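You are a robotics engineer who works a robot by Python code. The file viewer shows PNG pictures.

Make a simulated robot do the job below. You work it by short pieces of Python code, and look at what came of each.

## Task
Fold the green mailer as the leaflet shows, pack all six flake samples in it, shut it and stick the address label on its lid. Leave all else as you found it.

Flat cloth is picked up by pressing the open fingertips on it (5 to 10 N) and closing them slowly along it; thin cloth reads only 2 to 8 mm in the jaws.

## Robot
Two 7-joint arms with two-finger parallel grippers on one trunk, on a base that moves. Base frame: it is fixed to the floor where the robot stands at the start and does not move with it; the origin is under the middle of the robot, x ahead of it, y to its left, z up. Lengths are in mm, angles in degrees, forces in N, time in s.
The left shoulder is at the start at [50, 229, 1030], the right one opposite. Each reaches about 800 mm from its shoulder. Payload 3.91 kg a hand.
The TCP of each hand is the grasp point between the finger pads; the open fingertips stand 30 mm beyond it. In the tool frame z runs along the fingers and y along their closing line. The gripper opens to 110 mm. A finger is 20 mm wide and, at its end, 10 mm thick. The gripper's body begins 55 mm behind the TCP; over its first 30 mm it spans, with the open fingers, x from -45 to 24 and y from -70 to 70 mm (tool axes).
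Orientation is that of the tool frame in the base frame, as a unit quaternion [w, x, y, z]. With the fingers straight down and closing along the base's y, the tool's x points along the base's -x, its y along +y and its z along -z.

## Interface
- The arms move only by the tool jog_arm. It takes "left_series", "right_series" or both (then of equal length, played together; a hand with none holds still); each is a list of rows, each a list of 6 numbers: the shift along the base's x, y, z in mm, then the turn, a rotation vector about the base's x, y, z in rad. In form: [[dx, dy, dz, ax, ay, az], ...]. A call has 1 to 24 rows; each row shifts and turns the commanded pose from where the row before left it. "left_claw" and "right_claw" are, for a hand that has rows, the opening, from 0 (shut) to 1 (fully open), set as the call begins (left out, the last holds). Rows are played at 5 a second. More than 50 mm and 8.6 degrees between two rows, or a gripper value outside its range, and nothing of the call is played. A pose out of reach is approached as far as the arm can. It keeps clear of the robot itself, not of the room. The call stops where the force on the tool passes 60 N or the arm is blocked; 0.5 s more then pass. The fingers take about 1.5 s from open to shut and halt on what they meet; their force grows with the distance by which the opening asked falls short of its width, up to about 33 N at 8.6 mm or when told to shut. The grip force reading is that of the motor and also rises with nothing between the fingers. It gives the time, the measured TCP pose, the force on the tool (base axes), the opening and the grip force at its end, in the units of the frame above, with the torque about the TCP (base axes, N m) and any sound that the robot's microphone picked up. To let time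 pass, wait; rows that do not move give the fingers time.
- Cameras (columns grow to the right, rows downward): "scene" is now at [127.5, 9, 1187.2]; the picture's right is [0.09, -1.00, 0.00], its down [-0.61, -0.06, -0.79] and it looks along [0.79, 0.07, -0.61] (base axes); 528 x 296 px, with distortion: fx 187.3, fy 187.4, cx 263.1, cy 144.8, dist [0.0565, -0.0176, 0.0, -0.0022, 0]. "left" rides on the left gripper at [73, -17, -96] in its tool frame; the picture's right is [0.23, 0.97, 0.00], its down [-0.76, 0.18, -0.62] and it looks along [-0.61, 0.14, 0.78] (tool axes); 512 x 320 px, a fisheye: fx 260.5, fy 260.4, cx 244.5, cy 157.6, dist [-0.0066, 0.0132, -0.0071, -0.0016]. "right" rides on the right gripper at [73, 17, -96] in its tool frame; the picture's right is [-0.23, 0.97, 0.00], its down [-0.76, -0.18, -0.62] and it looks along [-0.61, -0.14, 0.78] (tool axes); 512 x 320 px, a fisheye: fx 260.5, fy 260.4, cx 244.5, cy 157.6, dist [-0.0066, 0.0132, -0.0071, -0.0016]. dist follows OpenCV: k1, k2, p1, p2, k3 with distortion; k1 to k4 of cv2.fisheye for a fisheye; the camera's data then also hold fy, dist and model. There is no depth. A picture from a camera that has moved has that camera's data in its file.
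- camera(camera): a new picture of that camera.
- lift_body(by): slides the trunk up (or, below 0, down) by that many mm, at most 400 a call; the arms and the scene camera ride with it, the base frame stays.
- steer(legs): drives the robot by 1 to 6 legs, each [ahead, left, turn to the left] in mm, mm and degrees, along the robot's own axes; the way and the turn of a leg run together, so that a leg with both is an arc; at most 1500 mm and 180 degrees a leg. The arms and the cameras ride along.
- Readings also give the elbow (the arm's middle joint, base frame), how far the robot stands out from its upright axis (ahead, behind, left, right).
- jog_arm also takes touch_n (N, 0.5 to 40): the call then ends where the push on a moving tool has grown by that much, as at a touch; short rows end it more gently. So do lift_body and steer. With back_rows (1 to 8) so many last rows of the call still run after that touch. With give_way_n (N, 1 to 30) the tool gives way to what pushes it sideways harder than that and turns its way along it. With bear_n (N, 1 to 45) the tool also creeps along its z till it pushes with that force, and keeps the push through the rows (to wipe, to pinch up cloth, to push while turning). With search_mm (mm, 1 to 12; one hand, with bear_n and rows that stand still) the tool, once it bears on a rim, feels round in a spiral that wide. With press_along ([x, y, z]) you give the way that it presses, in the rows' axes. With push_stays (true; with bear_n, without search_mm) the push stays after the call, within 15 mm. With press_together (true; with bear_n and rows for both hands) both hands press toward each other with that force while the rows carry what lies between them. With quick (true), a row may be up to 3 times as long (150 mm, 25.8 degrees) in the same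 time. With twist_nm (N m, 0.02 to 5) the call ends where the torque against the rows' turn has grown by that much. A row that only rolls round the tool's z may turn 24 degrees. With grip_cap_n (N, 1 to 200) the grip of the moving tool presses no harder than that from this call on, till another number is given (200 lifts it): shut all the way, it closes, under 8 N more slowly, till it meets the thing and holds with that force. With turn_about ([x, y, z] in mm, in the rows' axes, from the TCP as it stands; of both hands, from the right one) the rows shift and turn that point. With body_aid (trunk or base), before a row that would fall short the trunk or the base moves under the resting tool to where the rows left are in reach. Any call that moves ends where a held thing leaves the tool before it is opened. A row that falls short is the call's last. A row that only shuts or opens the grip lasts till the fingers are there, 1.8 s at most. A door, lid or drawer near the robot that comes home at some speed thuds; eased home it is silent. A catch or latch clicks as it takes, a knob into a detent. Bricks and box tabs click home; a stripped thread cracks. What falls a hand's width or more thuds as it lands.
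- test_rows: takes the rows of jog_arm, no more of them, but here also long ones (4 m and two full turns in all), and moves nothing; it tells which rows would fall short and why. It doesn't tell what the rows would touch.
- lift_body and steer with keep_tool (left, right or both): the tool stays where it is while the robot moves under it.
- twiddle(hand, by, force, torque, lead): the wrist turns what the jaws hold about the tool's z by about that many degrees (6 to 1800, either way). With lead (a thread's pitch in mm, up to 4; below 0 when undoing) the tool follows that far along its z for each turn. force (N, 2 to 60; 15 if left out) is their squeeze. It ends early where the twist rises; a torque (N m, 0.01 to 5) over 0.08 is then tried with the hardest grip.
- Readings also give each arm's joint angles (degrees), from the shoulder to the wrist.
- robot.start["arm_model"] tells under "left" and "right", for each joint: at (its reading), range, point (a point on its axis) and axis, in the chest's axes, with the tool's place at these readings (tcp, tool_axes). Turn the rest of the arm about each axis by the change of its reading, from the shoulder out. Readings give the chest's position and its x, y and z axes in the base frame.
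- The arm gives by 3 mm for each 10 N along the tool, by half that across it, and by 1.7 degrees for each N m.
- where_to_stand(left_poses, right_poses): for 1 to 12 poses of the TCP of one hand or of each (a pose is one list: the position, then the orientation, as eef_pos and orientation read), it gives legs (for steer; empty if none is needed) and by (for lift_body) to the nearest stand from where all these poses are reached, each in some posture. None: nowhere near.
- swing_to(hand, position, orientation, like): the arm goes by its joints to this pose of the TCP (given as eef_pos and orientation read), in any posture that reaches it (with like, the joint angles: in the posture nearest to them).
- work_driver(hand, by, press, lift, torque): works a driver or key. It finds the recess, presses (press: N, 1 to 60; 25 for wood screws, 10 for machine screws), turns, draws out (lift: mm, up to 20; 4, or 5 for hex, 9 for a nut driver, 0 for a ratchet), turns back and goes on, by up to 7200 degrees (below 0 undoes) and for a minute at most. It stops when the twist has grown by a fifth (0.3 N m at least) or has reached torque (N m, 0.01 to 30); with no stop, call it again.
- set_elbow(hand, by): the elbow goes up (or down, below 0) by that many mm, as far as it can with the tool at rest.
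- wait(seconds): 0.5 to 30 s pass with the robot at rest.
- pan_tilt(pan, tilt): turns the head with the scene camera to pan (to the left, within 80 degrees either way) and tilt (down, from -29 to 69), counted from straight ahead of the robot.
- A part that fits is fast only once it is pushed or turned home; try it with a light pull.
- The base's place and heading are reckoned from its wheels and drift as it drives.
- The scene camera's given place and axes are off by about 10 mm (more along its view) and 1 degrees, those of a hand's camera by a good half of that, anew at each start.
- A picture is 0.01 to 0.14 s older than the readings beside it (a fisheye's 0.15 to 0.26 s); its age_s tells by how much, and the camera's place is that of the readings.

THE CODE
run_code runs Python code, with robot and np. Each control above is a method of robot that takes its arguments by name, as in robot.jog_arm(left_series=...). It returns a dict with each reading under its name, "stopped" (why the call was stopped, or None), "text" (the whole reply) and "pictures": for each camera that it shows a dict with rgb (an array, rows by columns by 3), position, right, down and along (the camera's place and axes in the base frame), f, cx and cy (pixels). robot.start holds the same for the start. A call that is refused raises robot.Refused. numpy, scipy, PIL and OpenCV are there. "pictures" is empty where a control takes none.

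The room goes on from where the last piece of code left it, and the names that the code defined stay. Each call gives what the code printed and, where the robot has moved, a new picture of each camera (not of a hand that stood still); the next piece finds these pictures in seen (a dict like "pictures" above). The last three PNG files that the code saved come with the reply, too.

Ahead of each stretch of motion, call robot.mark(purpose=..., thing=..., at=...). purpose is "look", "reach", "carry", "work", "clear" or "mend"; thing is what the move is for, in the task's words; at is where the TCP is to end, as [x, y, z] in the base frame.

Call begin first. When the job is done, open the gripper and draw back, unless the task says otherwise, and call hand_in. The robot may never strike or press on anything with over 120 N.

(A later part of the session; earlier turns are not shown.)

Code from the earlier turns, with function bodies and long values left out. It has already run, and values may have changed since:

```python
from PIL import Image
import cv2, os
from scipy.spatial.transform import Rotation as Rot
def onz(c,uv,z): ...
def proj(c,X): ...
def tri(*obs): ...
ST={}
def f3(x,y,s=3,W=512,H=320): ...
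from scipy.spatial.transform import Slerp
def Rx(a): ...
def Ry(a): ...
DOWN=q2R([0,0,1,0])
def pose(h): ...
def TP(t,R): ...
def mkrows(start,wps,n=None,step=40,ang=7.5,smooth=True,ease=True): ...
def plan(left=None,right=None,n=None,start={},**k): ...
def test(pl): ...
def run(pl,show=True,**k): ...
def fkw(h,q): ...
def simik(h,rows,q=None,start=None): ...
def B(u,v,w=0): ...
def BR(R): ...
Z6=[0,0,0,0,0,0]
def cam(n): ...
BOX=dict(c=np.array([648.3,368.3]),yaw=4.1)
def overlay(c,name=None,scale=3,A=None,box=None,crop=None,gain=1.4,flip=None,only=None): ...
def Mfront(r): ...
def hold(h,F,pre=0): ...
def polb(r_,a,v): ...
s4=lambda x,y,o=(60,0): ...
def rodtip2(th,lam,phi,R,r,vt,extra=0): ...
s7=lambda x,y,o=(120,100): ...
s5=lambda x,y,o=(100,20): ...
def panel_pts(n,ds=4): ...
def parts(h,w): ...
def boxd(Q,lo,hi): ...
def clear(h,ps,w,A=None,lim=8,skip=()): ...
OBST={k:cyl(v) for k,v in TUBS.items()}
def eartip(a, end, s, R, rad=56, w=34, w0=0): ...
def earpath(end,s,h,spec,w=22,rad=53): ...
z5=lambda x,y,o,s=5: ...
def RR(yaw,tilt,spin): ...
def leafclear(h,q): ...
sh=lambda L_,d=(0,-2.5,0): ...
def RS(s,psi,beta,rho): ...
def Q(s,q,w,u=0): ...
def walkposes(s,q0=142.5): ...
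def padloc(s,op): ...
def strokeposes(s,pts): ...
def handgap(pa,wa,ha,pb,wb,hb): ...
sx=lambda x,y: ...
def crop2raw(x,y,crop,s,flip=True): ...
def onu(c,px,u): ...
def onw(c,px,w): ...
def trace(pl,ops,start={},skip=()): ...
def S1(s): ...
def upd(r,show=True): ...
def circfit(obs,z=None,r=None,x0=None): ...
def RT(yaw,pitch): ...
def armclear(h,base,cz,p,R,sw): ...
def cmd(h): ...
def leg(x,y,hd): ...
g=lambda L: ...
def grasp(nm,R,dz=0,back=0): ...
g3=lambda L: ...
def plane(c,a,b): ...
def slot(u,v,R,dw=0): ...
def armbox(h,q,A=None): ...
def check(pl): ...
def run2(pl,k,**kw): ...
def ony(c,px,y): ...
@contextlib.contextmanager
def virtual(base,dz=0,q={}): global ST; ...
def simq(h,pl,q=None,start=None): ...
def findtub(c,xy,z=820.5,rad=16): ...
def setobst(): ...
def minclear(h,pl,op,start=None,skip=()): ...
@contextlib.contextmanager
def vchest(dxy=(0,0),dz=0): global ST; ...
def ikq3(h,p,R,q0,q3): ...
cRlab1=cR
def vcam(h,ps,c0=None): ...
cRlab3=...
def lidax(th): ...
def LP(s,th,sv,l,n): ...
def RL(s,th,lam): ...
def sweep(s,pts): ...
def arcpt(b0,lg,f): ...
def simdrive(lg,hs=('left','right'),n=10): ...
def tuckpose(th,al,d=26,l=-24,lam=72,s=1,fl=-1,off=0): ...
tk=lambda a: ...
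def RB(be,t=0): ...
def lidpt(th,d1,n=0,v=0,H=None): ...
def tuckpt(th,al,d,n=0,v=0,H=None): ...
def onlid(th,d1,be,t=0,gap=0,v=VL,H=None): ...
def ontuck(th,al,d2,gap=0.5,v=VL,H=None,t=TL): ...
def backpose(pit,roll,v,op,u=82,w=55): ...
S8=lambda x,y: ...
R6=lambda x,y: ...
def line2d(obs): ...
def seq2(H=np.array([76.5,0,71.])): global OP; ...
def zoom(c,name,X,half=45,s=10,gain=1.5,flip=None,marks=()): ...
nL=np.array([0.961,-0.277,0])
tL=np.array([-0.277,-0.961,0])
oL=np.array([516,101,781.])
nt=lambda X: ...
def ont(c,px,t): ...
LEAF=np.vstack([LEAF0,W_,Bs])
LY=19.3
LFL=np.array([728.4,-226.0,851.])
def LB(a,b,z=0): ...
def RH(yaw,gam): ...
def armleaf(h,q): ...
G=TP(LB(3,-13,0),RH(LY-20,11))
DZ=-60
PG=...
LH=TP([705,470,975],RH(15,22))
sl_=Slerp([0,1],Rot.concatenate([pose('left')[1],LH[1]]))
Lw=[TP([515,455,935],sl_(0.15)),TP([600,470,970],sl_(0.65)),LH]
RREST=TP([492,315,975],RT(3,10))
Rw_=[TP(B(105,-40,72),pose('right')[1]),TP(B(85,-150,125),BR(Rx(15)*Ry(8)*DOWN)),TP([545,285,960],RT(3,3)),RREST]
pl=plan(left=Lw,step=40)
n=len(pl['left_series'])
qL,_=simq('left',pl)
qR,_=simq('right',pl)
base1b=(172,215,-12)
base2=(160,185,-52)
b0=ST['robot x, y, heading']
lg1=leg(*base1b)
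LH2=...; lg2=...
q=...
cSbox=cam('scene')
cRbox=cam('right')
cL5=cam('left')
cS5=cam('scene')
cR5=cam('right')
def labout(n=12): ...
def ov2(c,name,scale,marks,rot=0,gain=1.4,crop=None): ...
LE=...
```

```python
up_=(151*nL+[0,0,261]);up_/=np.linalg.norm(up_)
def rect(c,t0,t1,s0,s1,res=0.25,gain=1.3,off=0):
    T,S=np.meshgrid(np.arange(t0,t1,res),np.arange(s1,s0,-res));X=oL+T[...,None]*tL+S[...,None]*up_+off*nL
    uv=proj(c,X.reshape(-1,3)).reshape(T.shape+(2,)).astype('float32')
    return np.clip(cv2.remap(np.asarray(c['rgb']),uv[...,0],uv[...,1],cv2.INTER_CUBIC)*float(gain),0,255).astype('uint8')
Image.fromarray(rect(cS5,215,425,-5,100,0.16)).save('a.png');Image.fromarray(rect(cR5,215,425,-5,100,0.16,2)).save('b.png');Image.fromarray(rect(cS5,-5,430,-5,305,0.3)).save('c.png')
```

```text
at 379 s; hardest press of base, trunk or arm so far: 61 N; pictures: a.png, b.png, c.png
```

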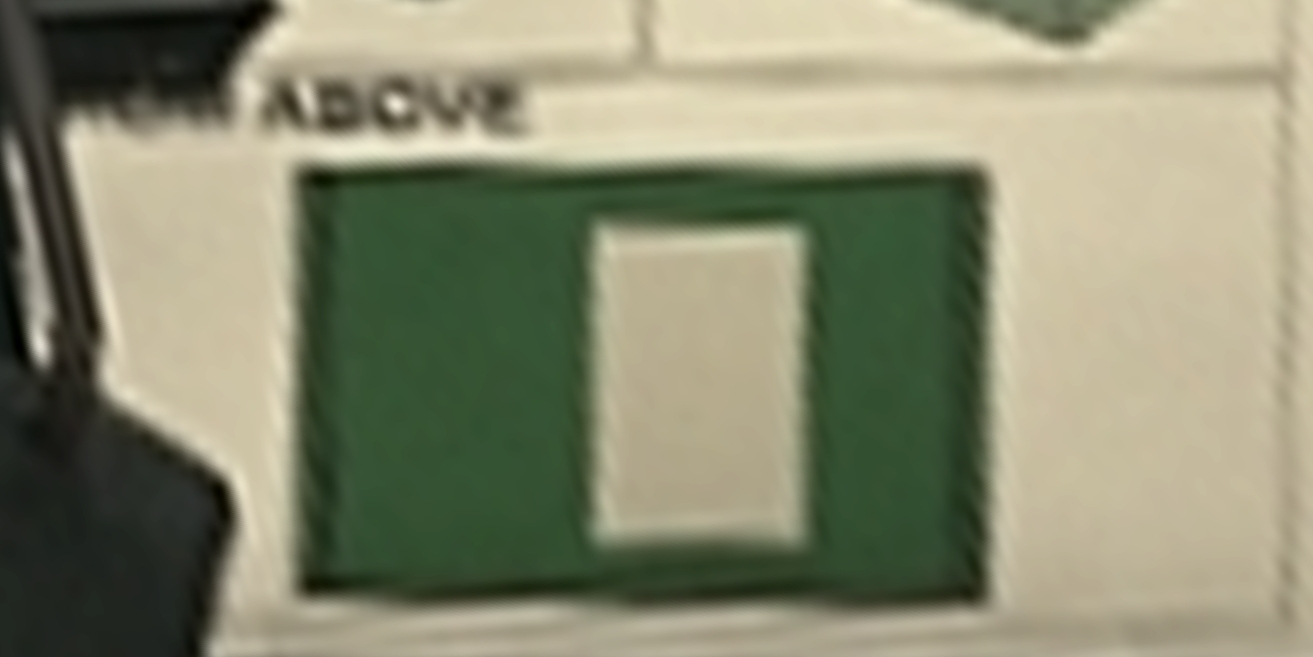

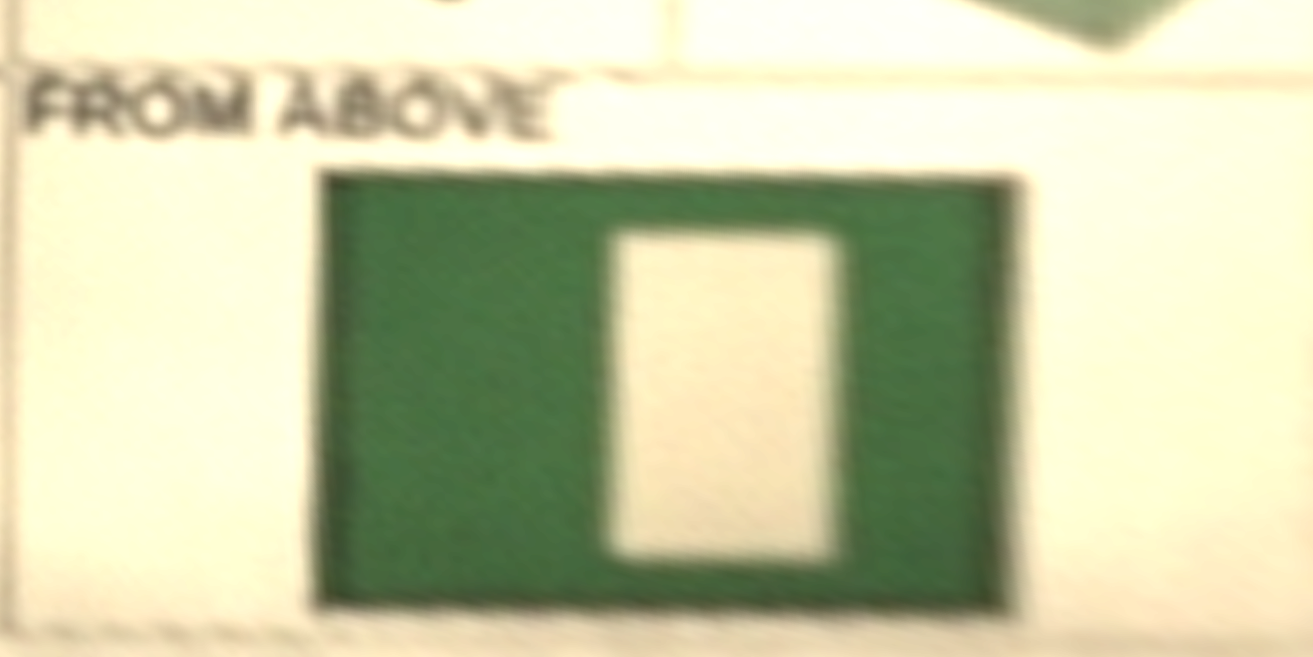

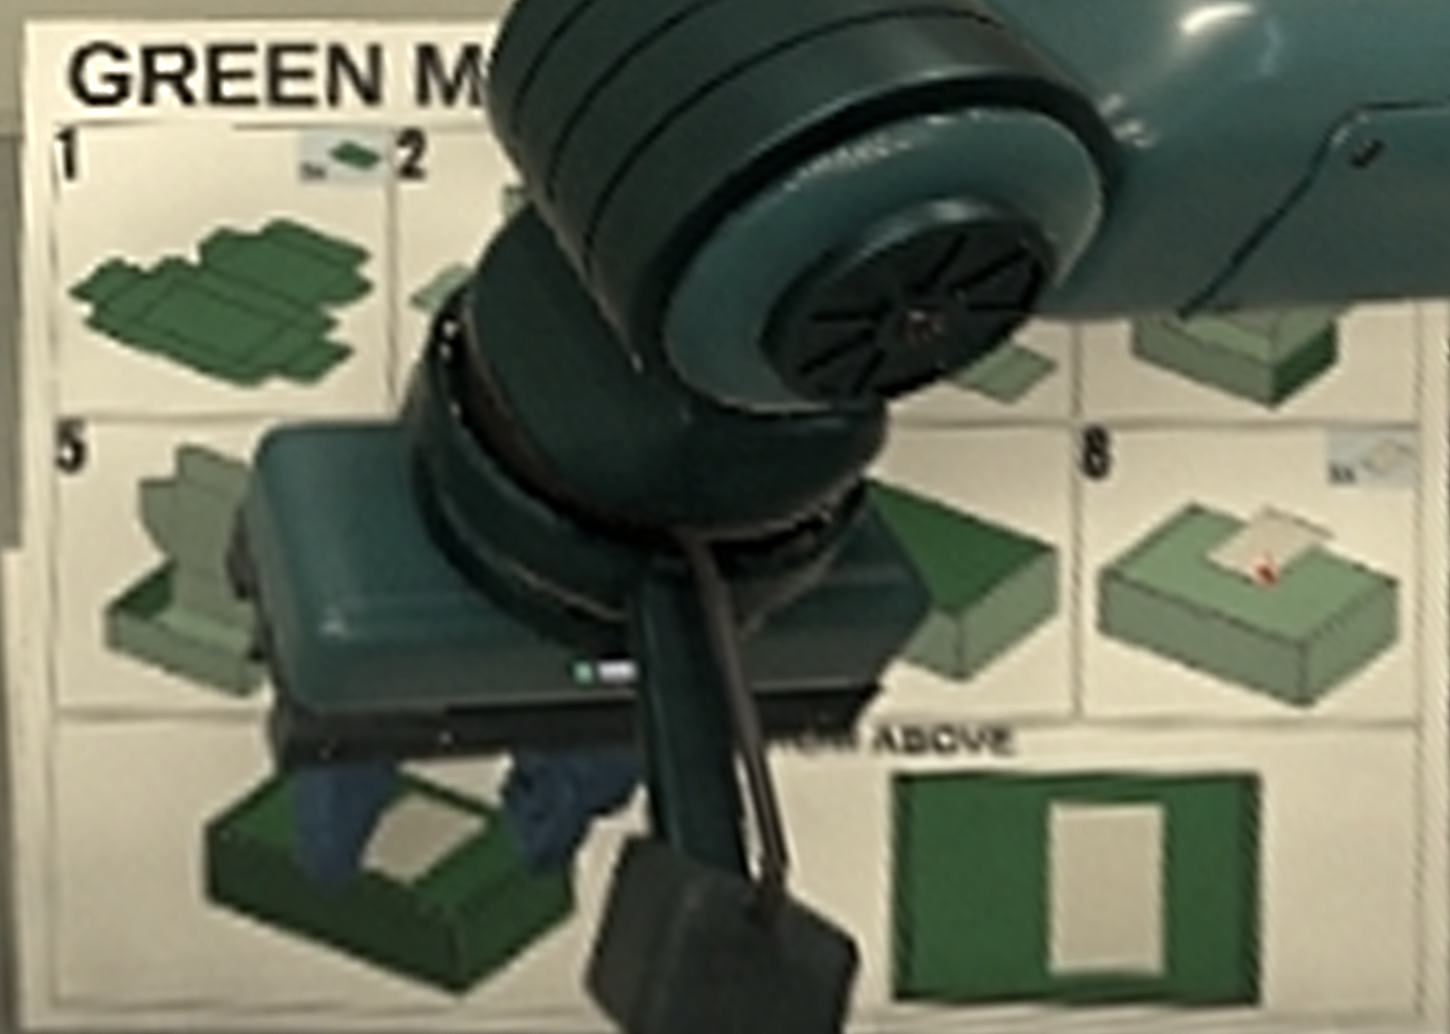

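```python
LABV=-20
base2=(160,175,-48);lg2=leg(*base2);print(lg2)
qd=simdrive(lg2,hs=('left',),n=4)
for f in (0.25,0.5,1):
    with virtual(arcpt(ST['robot x, y, heading'],lg2,f)): print(leafclear('right',np.array(ST['right_joint angles'])))
r=upd(robot.steer(legs=[lg2],keep_tool='left'))
cL6=cam('left');cS6=cam('scene')
ov2(cL6,'l.png',3,[labout(),LE],rot=1);ov2(cS6,'s.png',3,[labout(),LE])
```

```text
[18.338537414909545, -38.357488895406945, -35.3]
[165. 206. -22.]  l e0.000 [ 46.  51. -49.  98. -68.  44.  38.] leaf(221, 81) box60
[165. 196. -30.]  l e0.000 [ 32.  67. -39. 106. -59.  38.  33.] leaf(221, 81) box91
[163. 185. -39.]  l e0.000 [  2.  90. -23. 112. -19.  26.   1.] leaf(221, 81) box121
[160. 175. -48.]  l e0.000 [ 25. 109. -61. 116.  25.  31. -39.] leaf(221, 81) box121
(210, 97)
(230, 114)
(291, 169)
t 382.4 stopped None
  left [706.7, 139.0, 927.0] [0.562, 0.827, -0.01, -0.006] F [0.5, 0.5, 0.8] w 40.2 g 0.0 q [23.3, 77.1, -35.0, 109.2, -45.8, 32.4, 23.3] el [553.3, 567.4, 1036.2]
  right [356.6, -99.2, 944.0] [0.083, 0.302, 0.949, -0.027] F [-0.1, 0.6, 0.6] w 40.2 g 0.1 q [93.1, 43.9, -86.2, 137.2, 85.8, -93.0, 93.2] el [157.2, -325.5, 1116.5]
  base [171.7, 190.1, -35.2] chest [169.2, 192.4, 1102.8]
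  >> hardest press of base, trunk or arm so far: 61 N
  >> stops so far: 2
  >> cut short: leg 1
at 382 s; hardest press of base, trunk or arm so far: 61 N; pictures: scene, right, l.png, s.png
```

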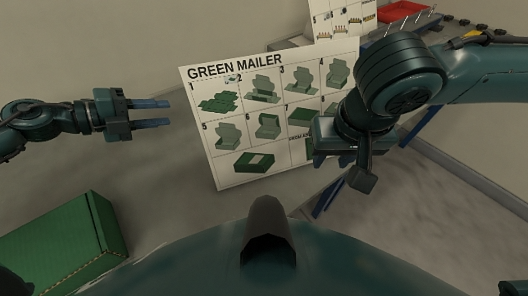

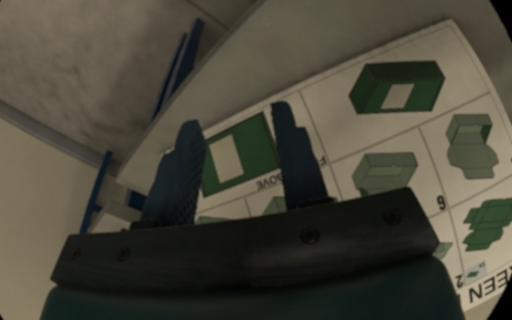

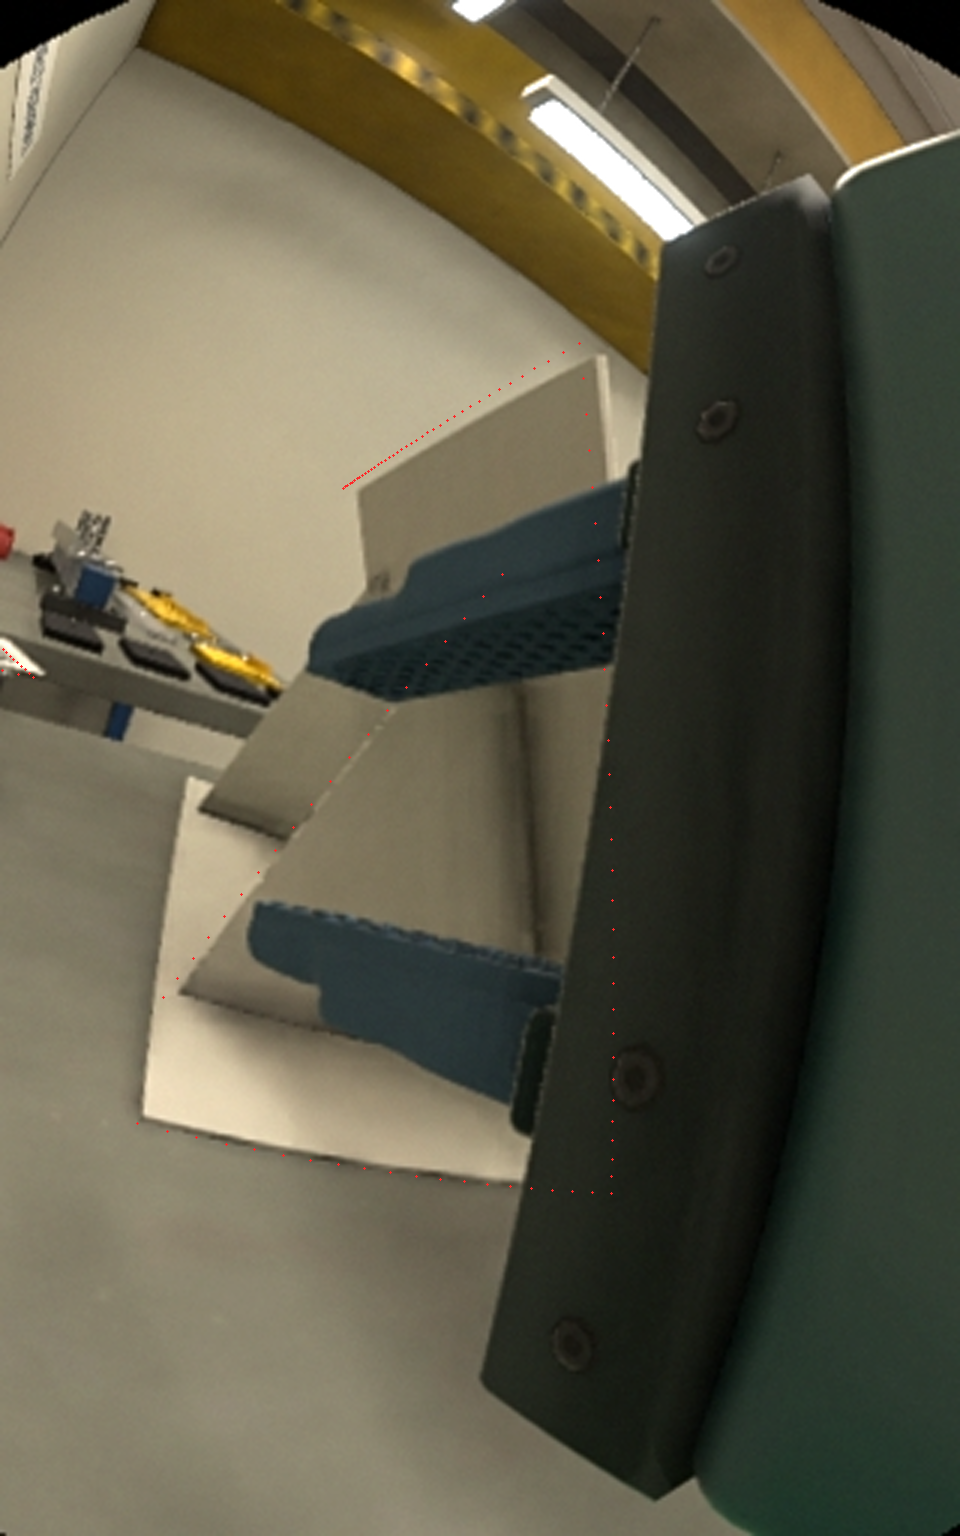

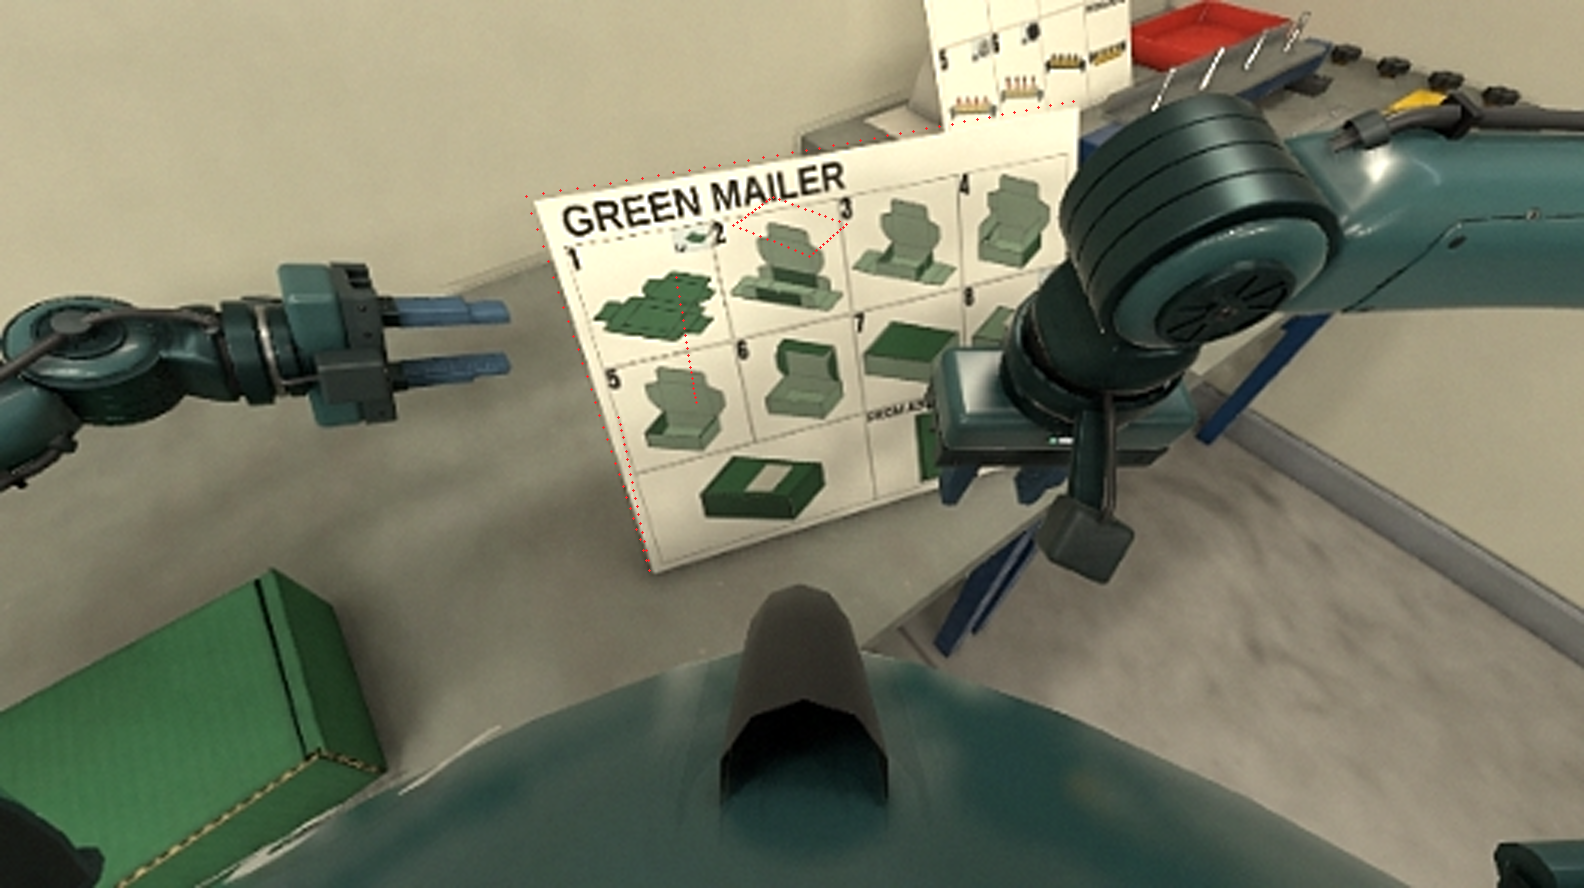

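```python
print(r['text'][-400:])
p2=plan(left=[TP([742,20,900],RH(0,18)),PG,G],step=35)
for o in simik('left',p2['left_series']): print(o[0].round(),round(o[1],3),fkw('left',o[0])[1].round(),fkw('left',o[0])[0][3].round(),leafclear('left',o[0]))
test(p2)
```

```text
ght_elbow: [157.2, -325.5, 1116.5]
trunk travel left (down, up): [-323.0, 180.0]
robot x, y, heading: [171.7, 190.1, -35.2]
stands out: [500.0, 295.0, 595.0, 489.0]
chest position: [169.2, 192.4, 1102.8]
chest axes: [[0.8172, -0.5763, 0.0001], [0.5763, 0.8172, -0.0002], [0.0, 0.0003, 1.0]]
head pan, tilt: [0.0, 52.0]
hardest press of base, trunk or arm so far: 61 N
stops so far: 2
cut short: leg 1
[ 27.  73. -37. 107. -50.  33.  26.] 0.0 [715. 125. 924.] [ 560.  556. 1020.] (209, 83)
[ 32.  66. -40. 102. -56.  34.  30.] 0.0 [730.  96. 918.] [572. 529. 996.] (189, 83)
[ 36.  60. -43.  97. -60.  34.  32.] 0.0 [740.  66. 912.] [583. 501. 978.] (168, 76)
[ 40.  55. -46.  94. -64.  33.  33.] 0.0 [742.  33. 907.] [591. 474. 965.] (144, 71)
[ 43.  49. -48.  91. -67.  32.  35.] 0.0 [741.   1. 902.] [598. 447. 955.] (121, 68)
[ 45.  44. -51.  86. -69.  31.  36.] 0.0 [740. -32. 897.] [603. 417. 948.] (102, 59)
[ 48.  39. -52.  82. -71.  30.  35.] 0.0 [739. -65. 893.] [605. 387. 942.] (88, 57)
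[ 49.  33. -53.  76. -71.  29.  33.] 0.0 [738. -97. 888.] [604. 355. 936.] (77, 51)
[ 51.  27. -53.  69. -71.  30.  30.] 0.0 [ 737. -129.  882.] [600. 321. 932.] (65, 51)
[ 52.  20. -51.  61. -69.  30.  24.] 0.0 [ 736. -161.  873.] [590. 285. 928.] (52, 45)
[ 53.  12. -47.  50. -67.  32.  15.] 0.0 [ 736. -192.  862.] [576. 245. 928.] (30, 43)
[ 54.   7. -45.  43. -65.  34.   9.] 0.0 [ 736. -208.  857.] [568. 223. 931.] (12, 42)
12 rows: every row is in reach
at 382 s; hardest press of base, trunk or arm so far: 61 N; pictures: scene
```

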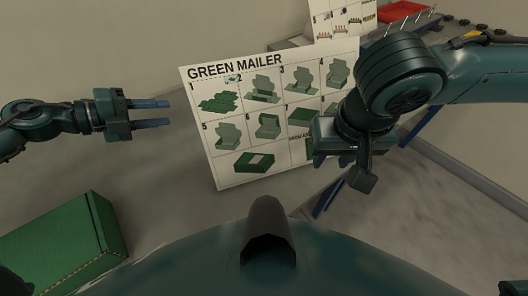

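```python
M1=TP([742,-90,890],RH(0,17))
p2=plan(left=[TP([740,30,902],RH(0,19)),M1],step=35);print(simq('left',p2)[1],minclear('left',p2,40))
r=run(p2,left_claw=30/110)
cL7=cam('left')
base2=(162,165,-48);lg3=leg(*base2);print(lg3)
qd=simdrive(lg3,hs=('left',),n=3)
Za=zoom(cL7,'l.png',LB(15,-30),50,9,gain=1.2,marks=[labout(25)],flip=False)
ov2(cL7,'l2.png',3,[labout(),LE],rot=1)
```

```text
{'err': np.float64(0.0), 'leaf': [86, 55], 'box': 40, 'q': [49.0, 40.0, -53.0, 83.0, -73.0, 30.0, 39.0], 'el': [609.0, 390.0, 949.0]} {}
t 384.4 stopped None
  left [743.2, -64.3, 901.5] [0.592, 0.806, -0.001, 0.0] F [0.0, 0.3, 0.6] w 30.0 g 0.0 q [50.0, 39.9, -54.0, 82.2, -72.9, 30.3, 39.4] el [608.8, 386.6, 952.5]
  right [356.6, -99.3, 944.0] [0.083, 0.302, 0.949, -0.027] F [1.3, 1.0, 0.9] w 40.2 g 0.0 q [93.1, 43.8, -86.2, 137.2, 85.8, -93.0, 93.2] el [157.2, -325.5, 1116.5]
  base [171.7, 190.0, -35.2] chest [169.1, 192.2, 1102.8]
  >> left joints allow a turn about the tool's z of: [210.0, -230.0]
  >> hardest press of base, trunk or arm so far: 61 N
  >> stops so far: 2
[9.363974280624188, -25.18738156237332, -12.799999999999997]
[169. 181. -39.]  l e0.000 [ 46.  48. -51.  87. -71.  28.  40.] leaf(84, 54) box50
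[166. 173. -44.]  l e0.000 [ 41.  55. -47.  92. -68.  26.  39.] leaf(84, 54) box59
[162. 165. -48.]  l e0.000 [ 33.  63. -42.  96. -61.  24.  35.] leaf(84, 54) box73
at 384 s; hardest press of base, trunk or arm so far: 61 N; pictures: scene, left, l.png, l2.png
```

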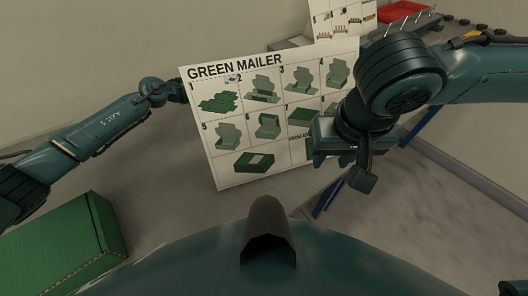

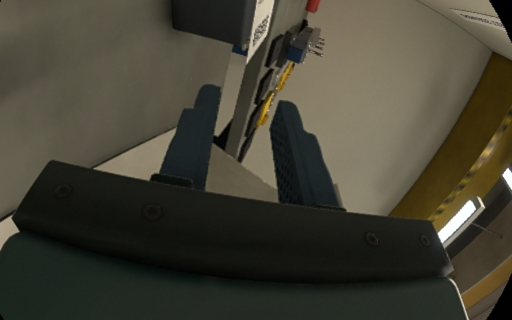

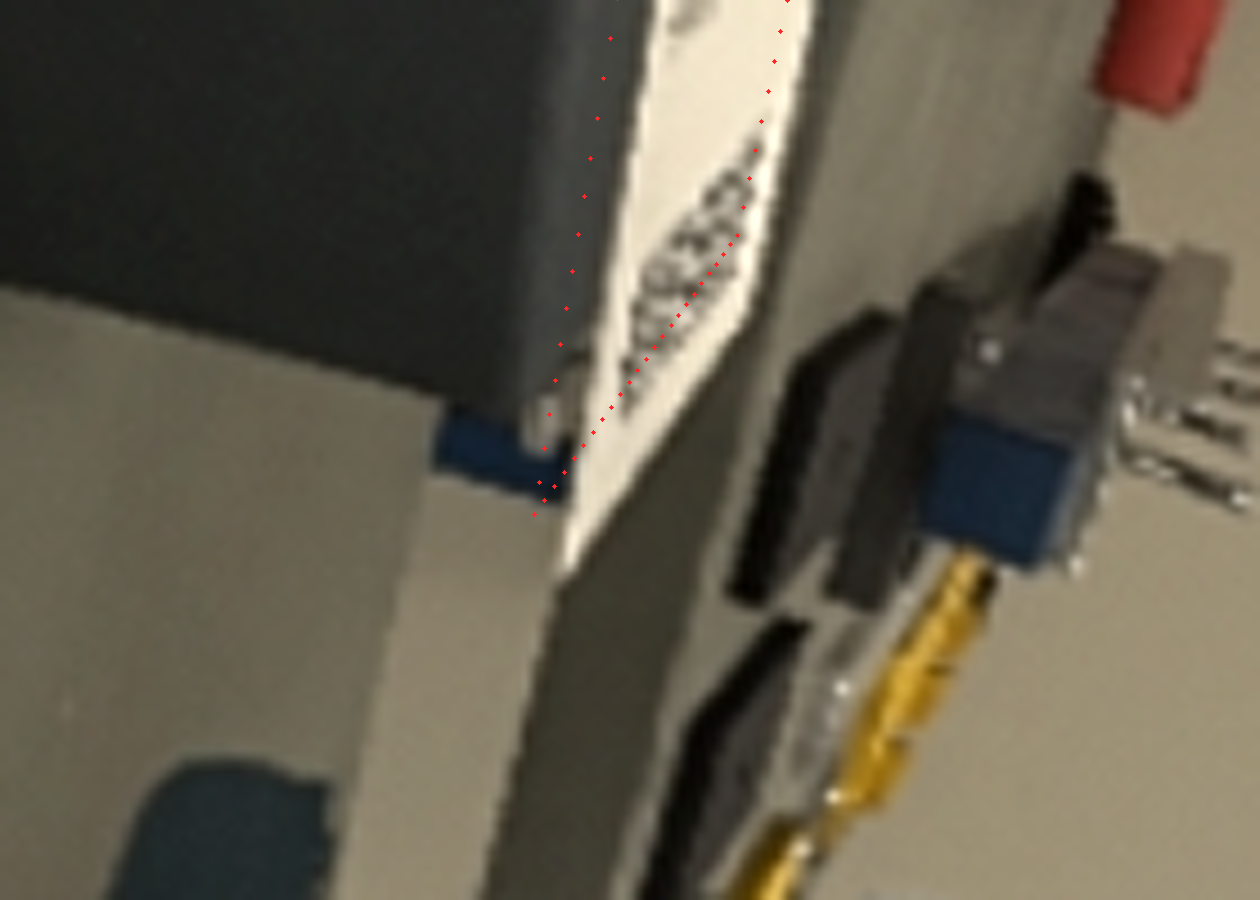

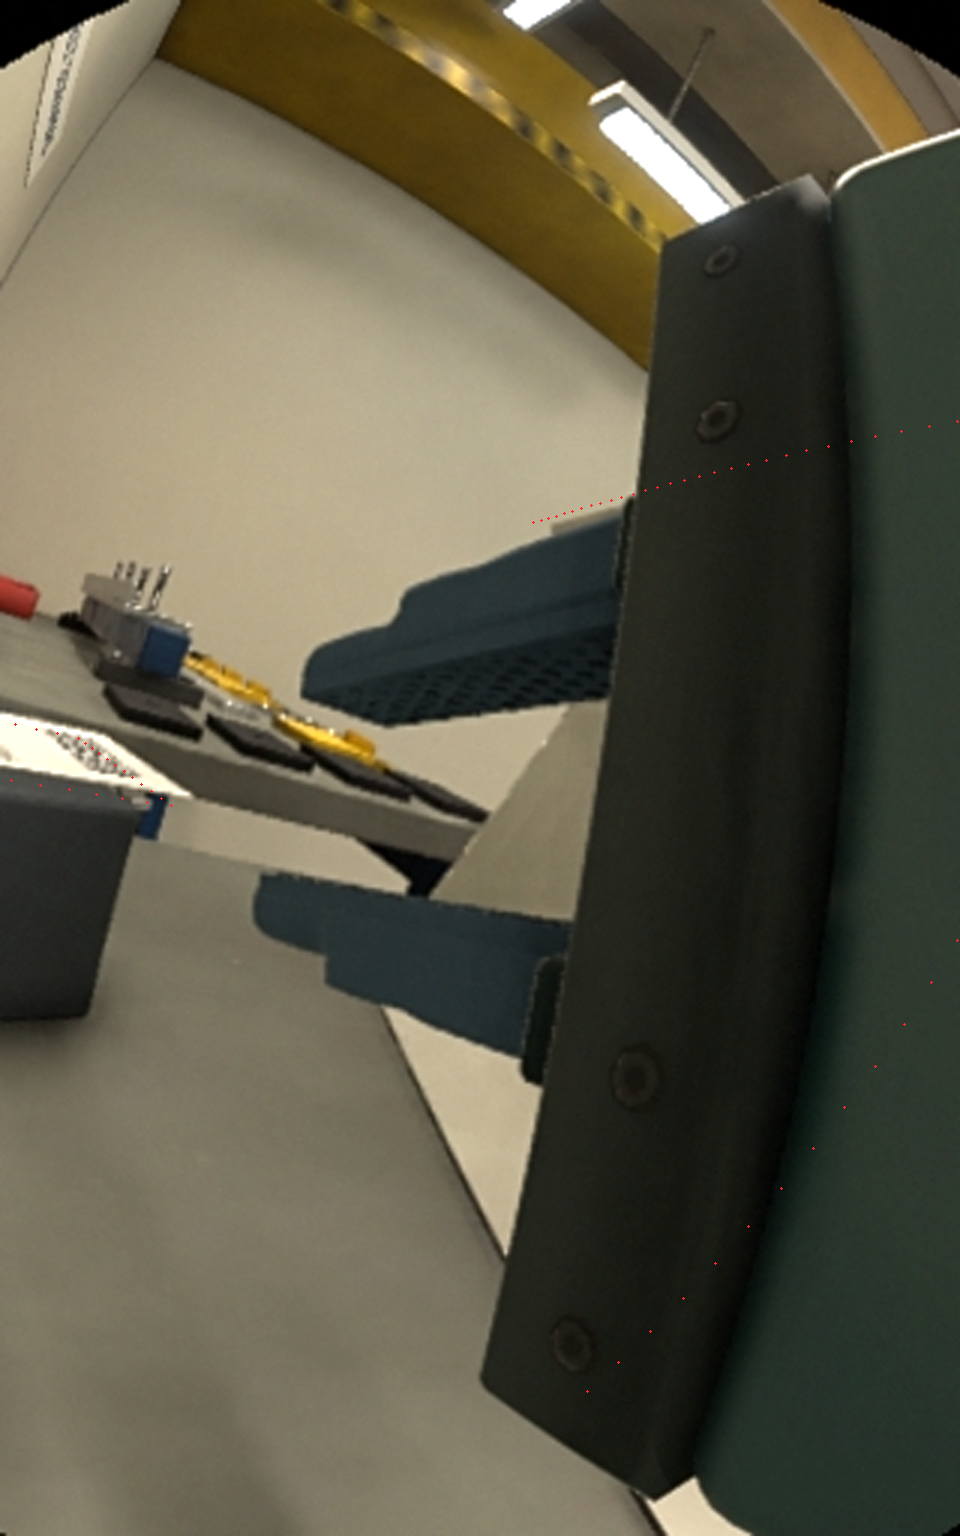

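```python
ob7=dict(FL=Za(563,585),FR=Za(752,315),bar=Za(545,450))
print('tri 6/7 FL',tri((cL6,proj(cL6,[LB(0,0)])[0]),(cL7,ob7['FL'])))
r=upd(robot.steer(legs=[lg3],keep_tool='left'))
cL8=cam('left')
Zb=zoom(cL8,'l.png',LB(15,-30),50,9,gain=1.2,marks=[labout(25)],flip=False)
Zc=zoom(cL6,'l6.png',LB(15,-30),30,14,gain=1.2,marks=[labout(25)],flip=False)
```

```text
tri 6/7 FL (array([ 731.3, -195.2,  860.2]), [2.9, 2.9])
t 386.9 stopped None
  left [744.1, -63.6, 900.8] [0.594, 0.804, -0.002, -0.001] F [0.5, 0.2, 0.4] w 30.0 g 0.1 q [31.7, 63.0, -40.5, 95.4, -59.8, 24.0, 33.1] el [626.2, 392.3, 979.3]
  right [278.2, -158.8, 943.5] [0.08, 0.408, 0.909, -0.036] F [-0.2, -0.5, 0.3] w 40.2 g 0.0 q [93.1, 43.9, -86.2, 137.2, 85.8, -93.0, 93.2] el [30.5, -334.8, 1120.2]
  base [157.9, 167.8, -47.8] chest [159.0, 164.9, 1103.2]
  >> hardest press of base, trunk or arm so far: 61 N
  >> stops so far: 2
at 387 s; hardest press of base, trunk or arm so far: 61 N; pictures: scene, right, l.png, l6.png
```

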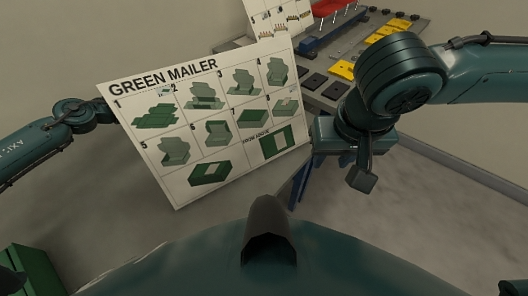

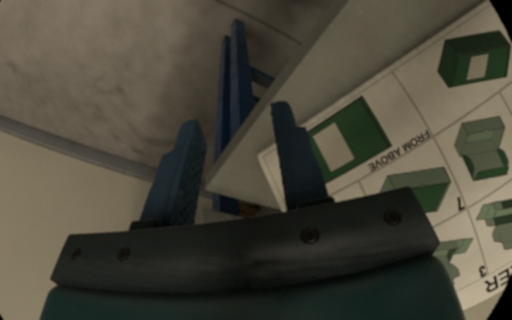

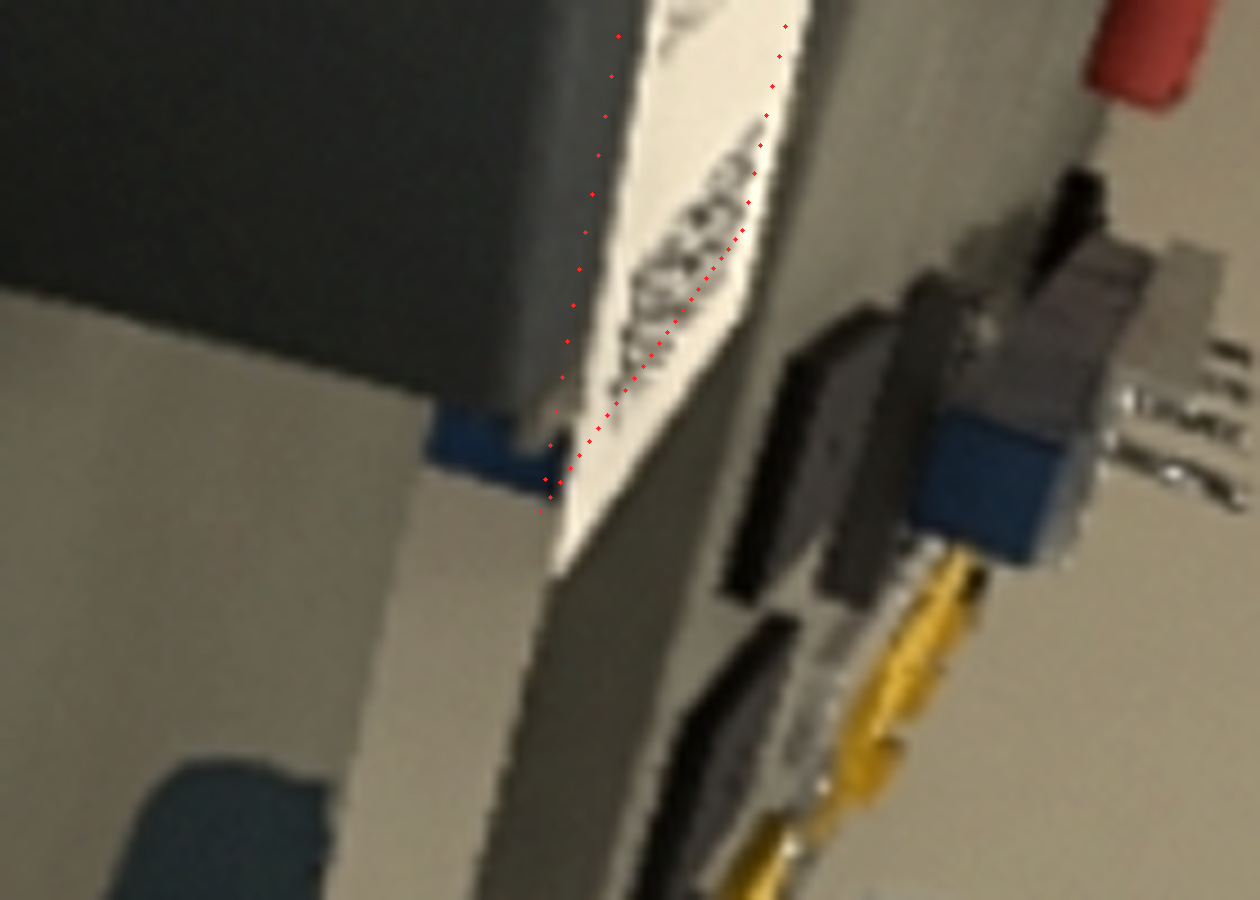

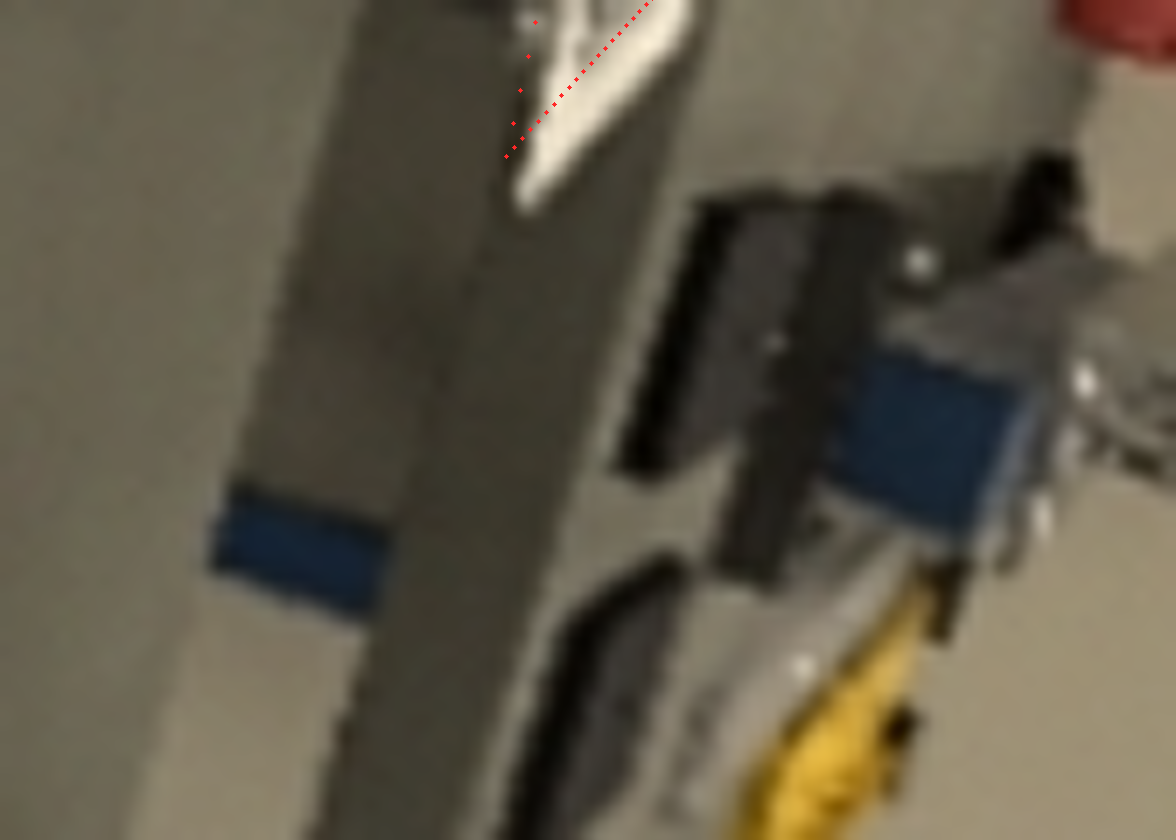

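```python
print('FL 6/7',tri((cL6,Zc(518,220)),(cL7,ob7['FL'])))
Zd=zoom(cL8,'l.png',LB(33,23,-60),40,11,gain=2,flip=False)
print('foot7',onz(cL7,(511-1017/3,88/3),781))
print('old foot',onz(cRlab3,f3(1215,577),781),onz(cRlab1,f3(1455,820),781),onz(cRlab1,f3(1160,665),781))
for z in (851,853,855): print(z,onz(cL8,Zb(554,585),z).round(1),onz(cL8,Zb(746,312),z).round(1),onz(cL8,Zb(650,0),z).round(1))
```

```text
FL 6/7 (array([ 720.9, -227.1,  855.3]), [0.8, 0.8])
foot7 [ 745.80242251 -195.53069423  781.        ]
old foot [ 754.10458804 -192.62708743  781.        ] [ 753.98944152 -190.14092083  781.        ] [ 854.5831206  -157.72624741  781.        ]
851 [ 714.3 -243.5  851. ] [ 739.7 -326.4  851. ] [ 790.6 -214.4  851. ]
853 [ 717.4 -234.3  853. ] [ 741.9 -314.4  853. ] [ 791.2 -206.2  853. ]
855 [ 720.5 -225.1  855. ] [ 744.2 -302.4  855. ] [ 791.7 -197.9  855. ]
at 387 s; hardest press of base, trunk or arm so far: 61 N; pictures: l.png
```

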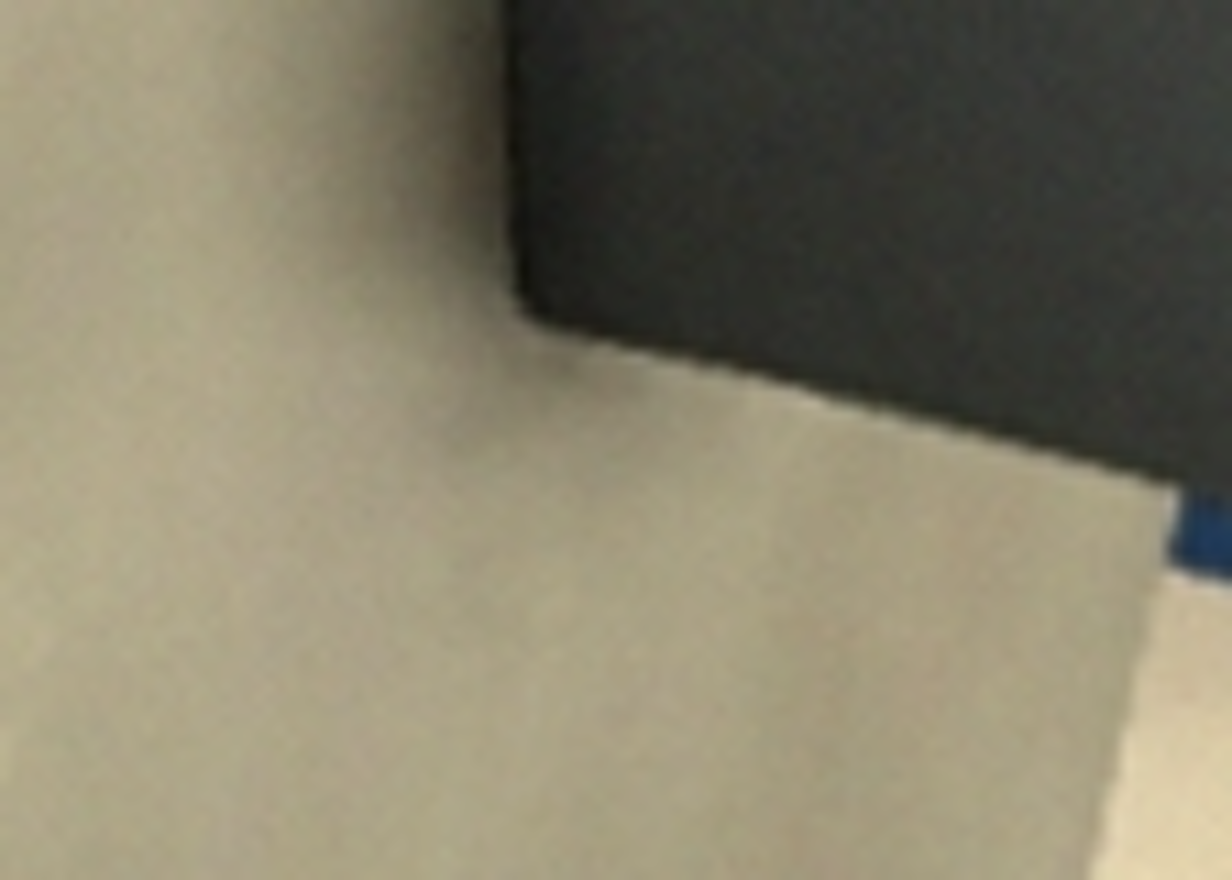

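```python
print(onz(cL8,Zd(525,318),781))
d_=np.array([720.5,-226.5,854.7])-LFL;LFL=LFL+d_
for k in ('block','bar'): OBST[k]=OBST[k]+d_
LEAF=LEAF+[-3,0,0];OBST['leaf']=LEAF
G=TP(LB(3,-13,0),RH(LY-20,11))
PG=(G[0]+G[1].apply([0,0,-42])+[0,0,-2],RH(LY-20,12))
p2=plan(left=[PG],step=28);print(simq('left',p2)[1],minclear('left',p2,30))
p3=plan(left=[PG,G],step=28);print(simq('left',p3)[1],minclear('left',p3,30))
r=run(p2)
cL9=cam('left')
Ze=zoom(cL9,'l.png',LB(10,-10),50,9,gain=1.3,marks=[labout(25)],flip=False)
ov2(cL9,'l2.png',3,[labout(),LE+[-3,0,0]],rot=1)
```

```text
[ 746.46270841 -194.59650045  781.        ]
{'err': np.float64(0.0), 'leaf': [60, 38], 'box': 27, 'q': [38.0, 43.0, -44.0, 80.0, -65.0, 22.0, 27.0], 'el': [617.0, 296.0, 925.0]} {'block': 6, 'bar': 14, 'table': 29}
{'err': np.float64(0.0), 'leaf': [42, 38], 'box': 28, 'q': [42.0, 35.0, -44.0, 71.0, -65.0, 23.0, 23.0], 'el': [609.0, 253.0, 917.0]} {'block': 6, 'bar': 7, 'table': 22}
t 388.5 stopped None
  left [727.9, -166.8, 868.1] [0.627, 0.779, -0.004, -0.005] F [-0.5, 0.6, 0.1] w 30.0 g 0.1 q [39.0, 42.8, -45.0, 80.2, -64.9, 21.9, 27.7] el [618.2, 296.2, 926.5]
  right [278.3, -158.8, 943.5] [0.079, 0.406, 0.91, -0.035] F [0.3, 0.3, 0.3] w 40.2 g 0.0 q [93.1, 43.8, -86.3, 137.2, 85.8, -93.0, 93.2] el [30.5, -334.8, 1120.2]
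  base [157.9, 167.8, -47.9] chest [159.1, 164.8, 1103.2]
  >> left joints allow a turn about the tool's z of: [200.0, -240.0]
  >> hardest press of base, trunk or arm so far: 61 N
  >> stops so far: 2
at 388 s; hardest press of base, trunk or arm so far: 61 N; pictures: scene, left, l.png, l2.png
```

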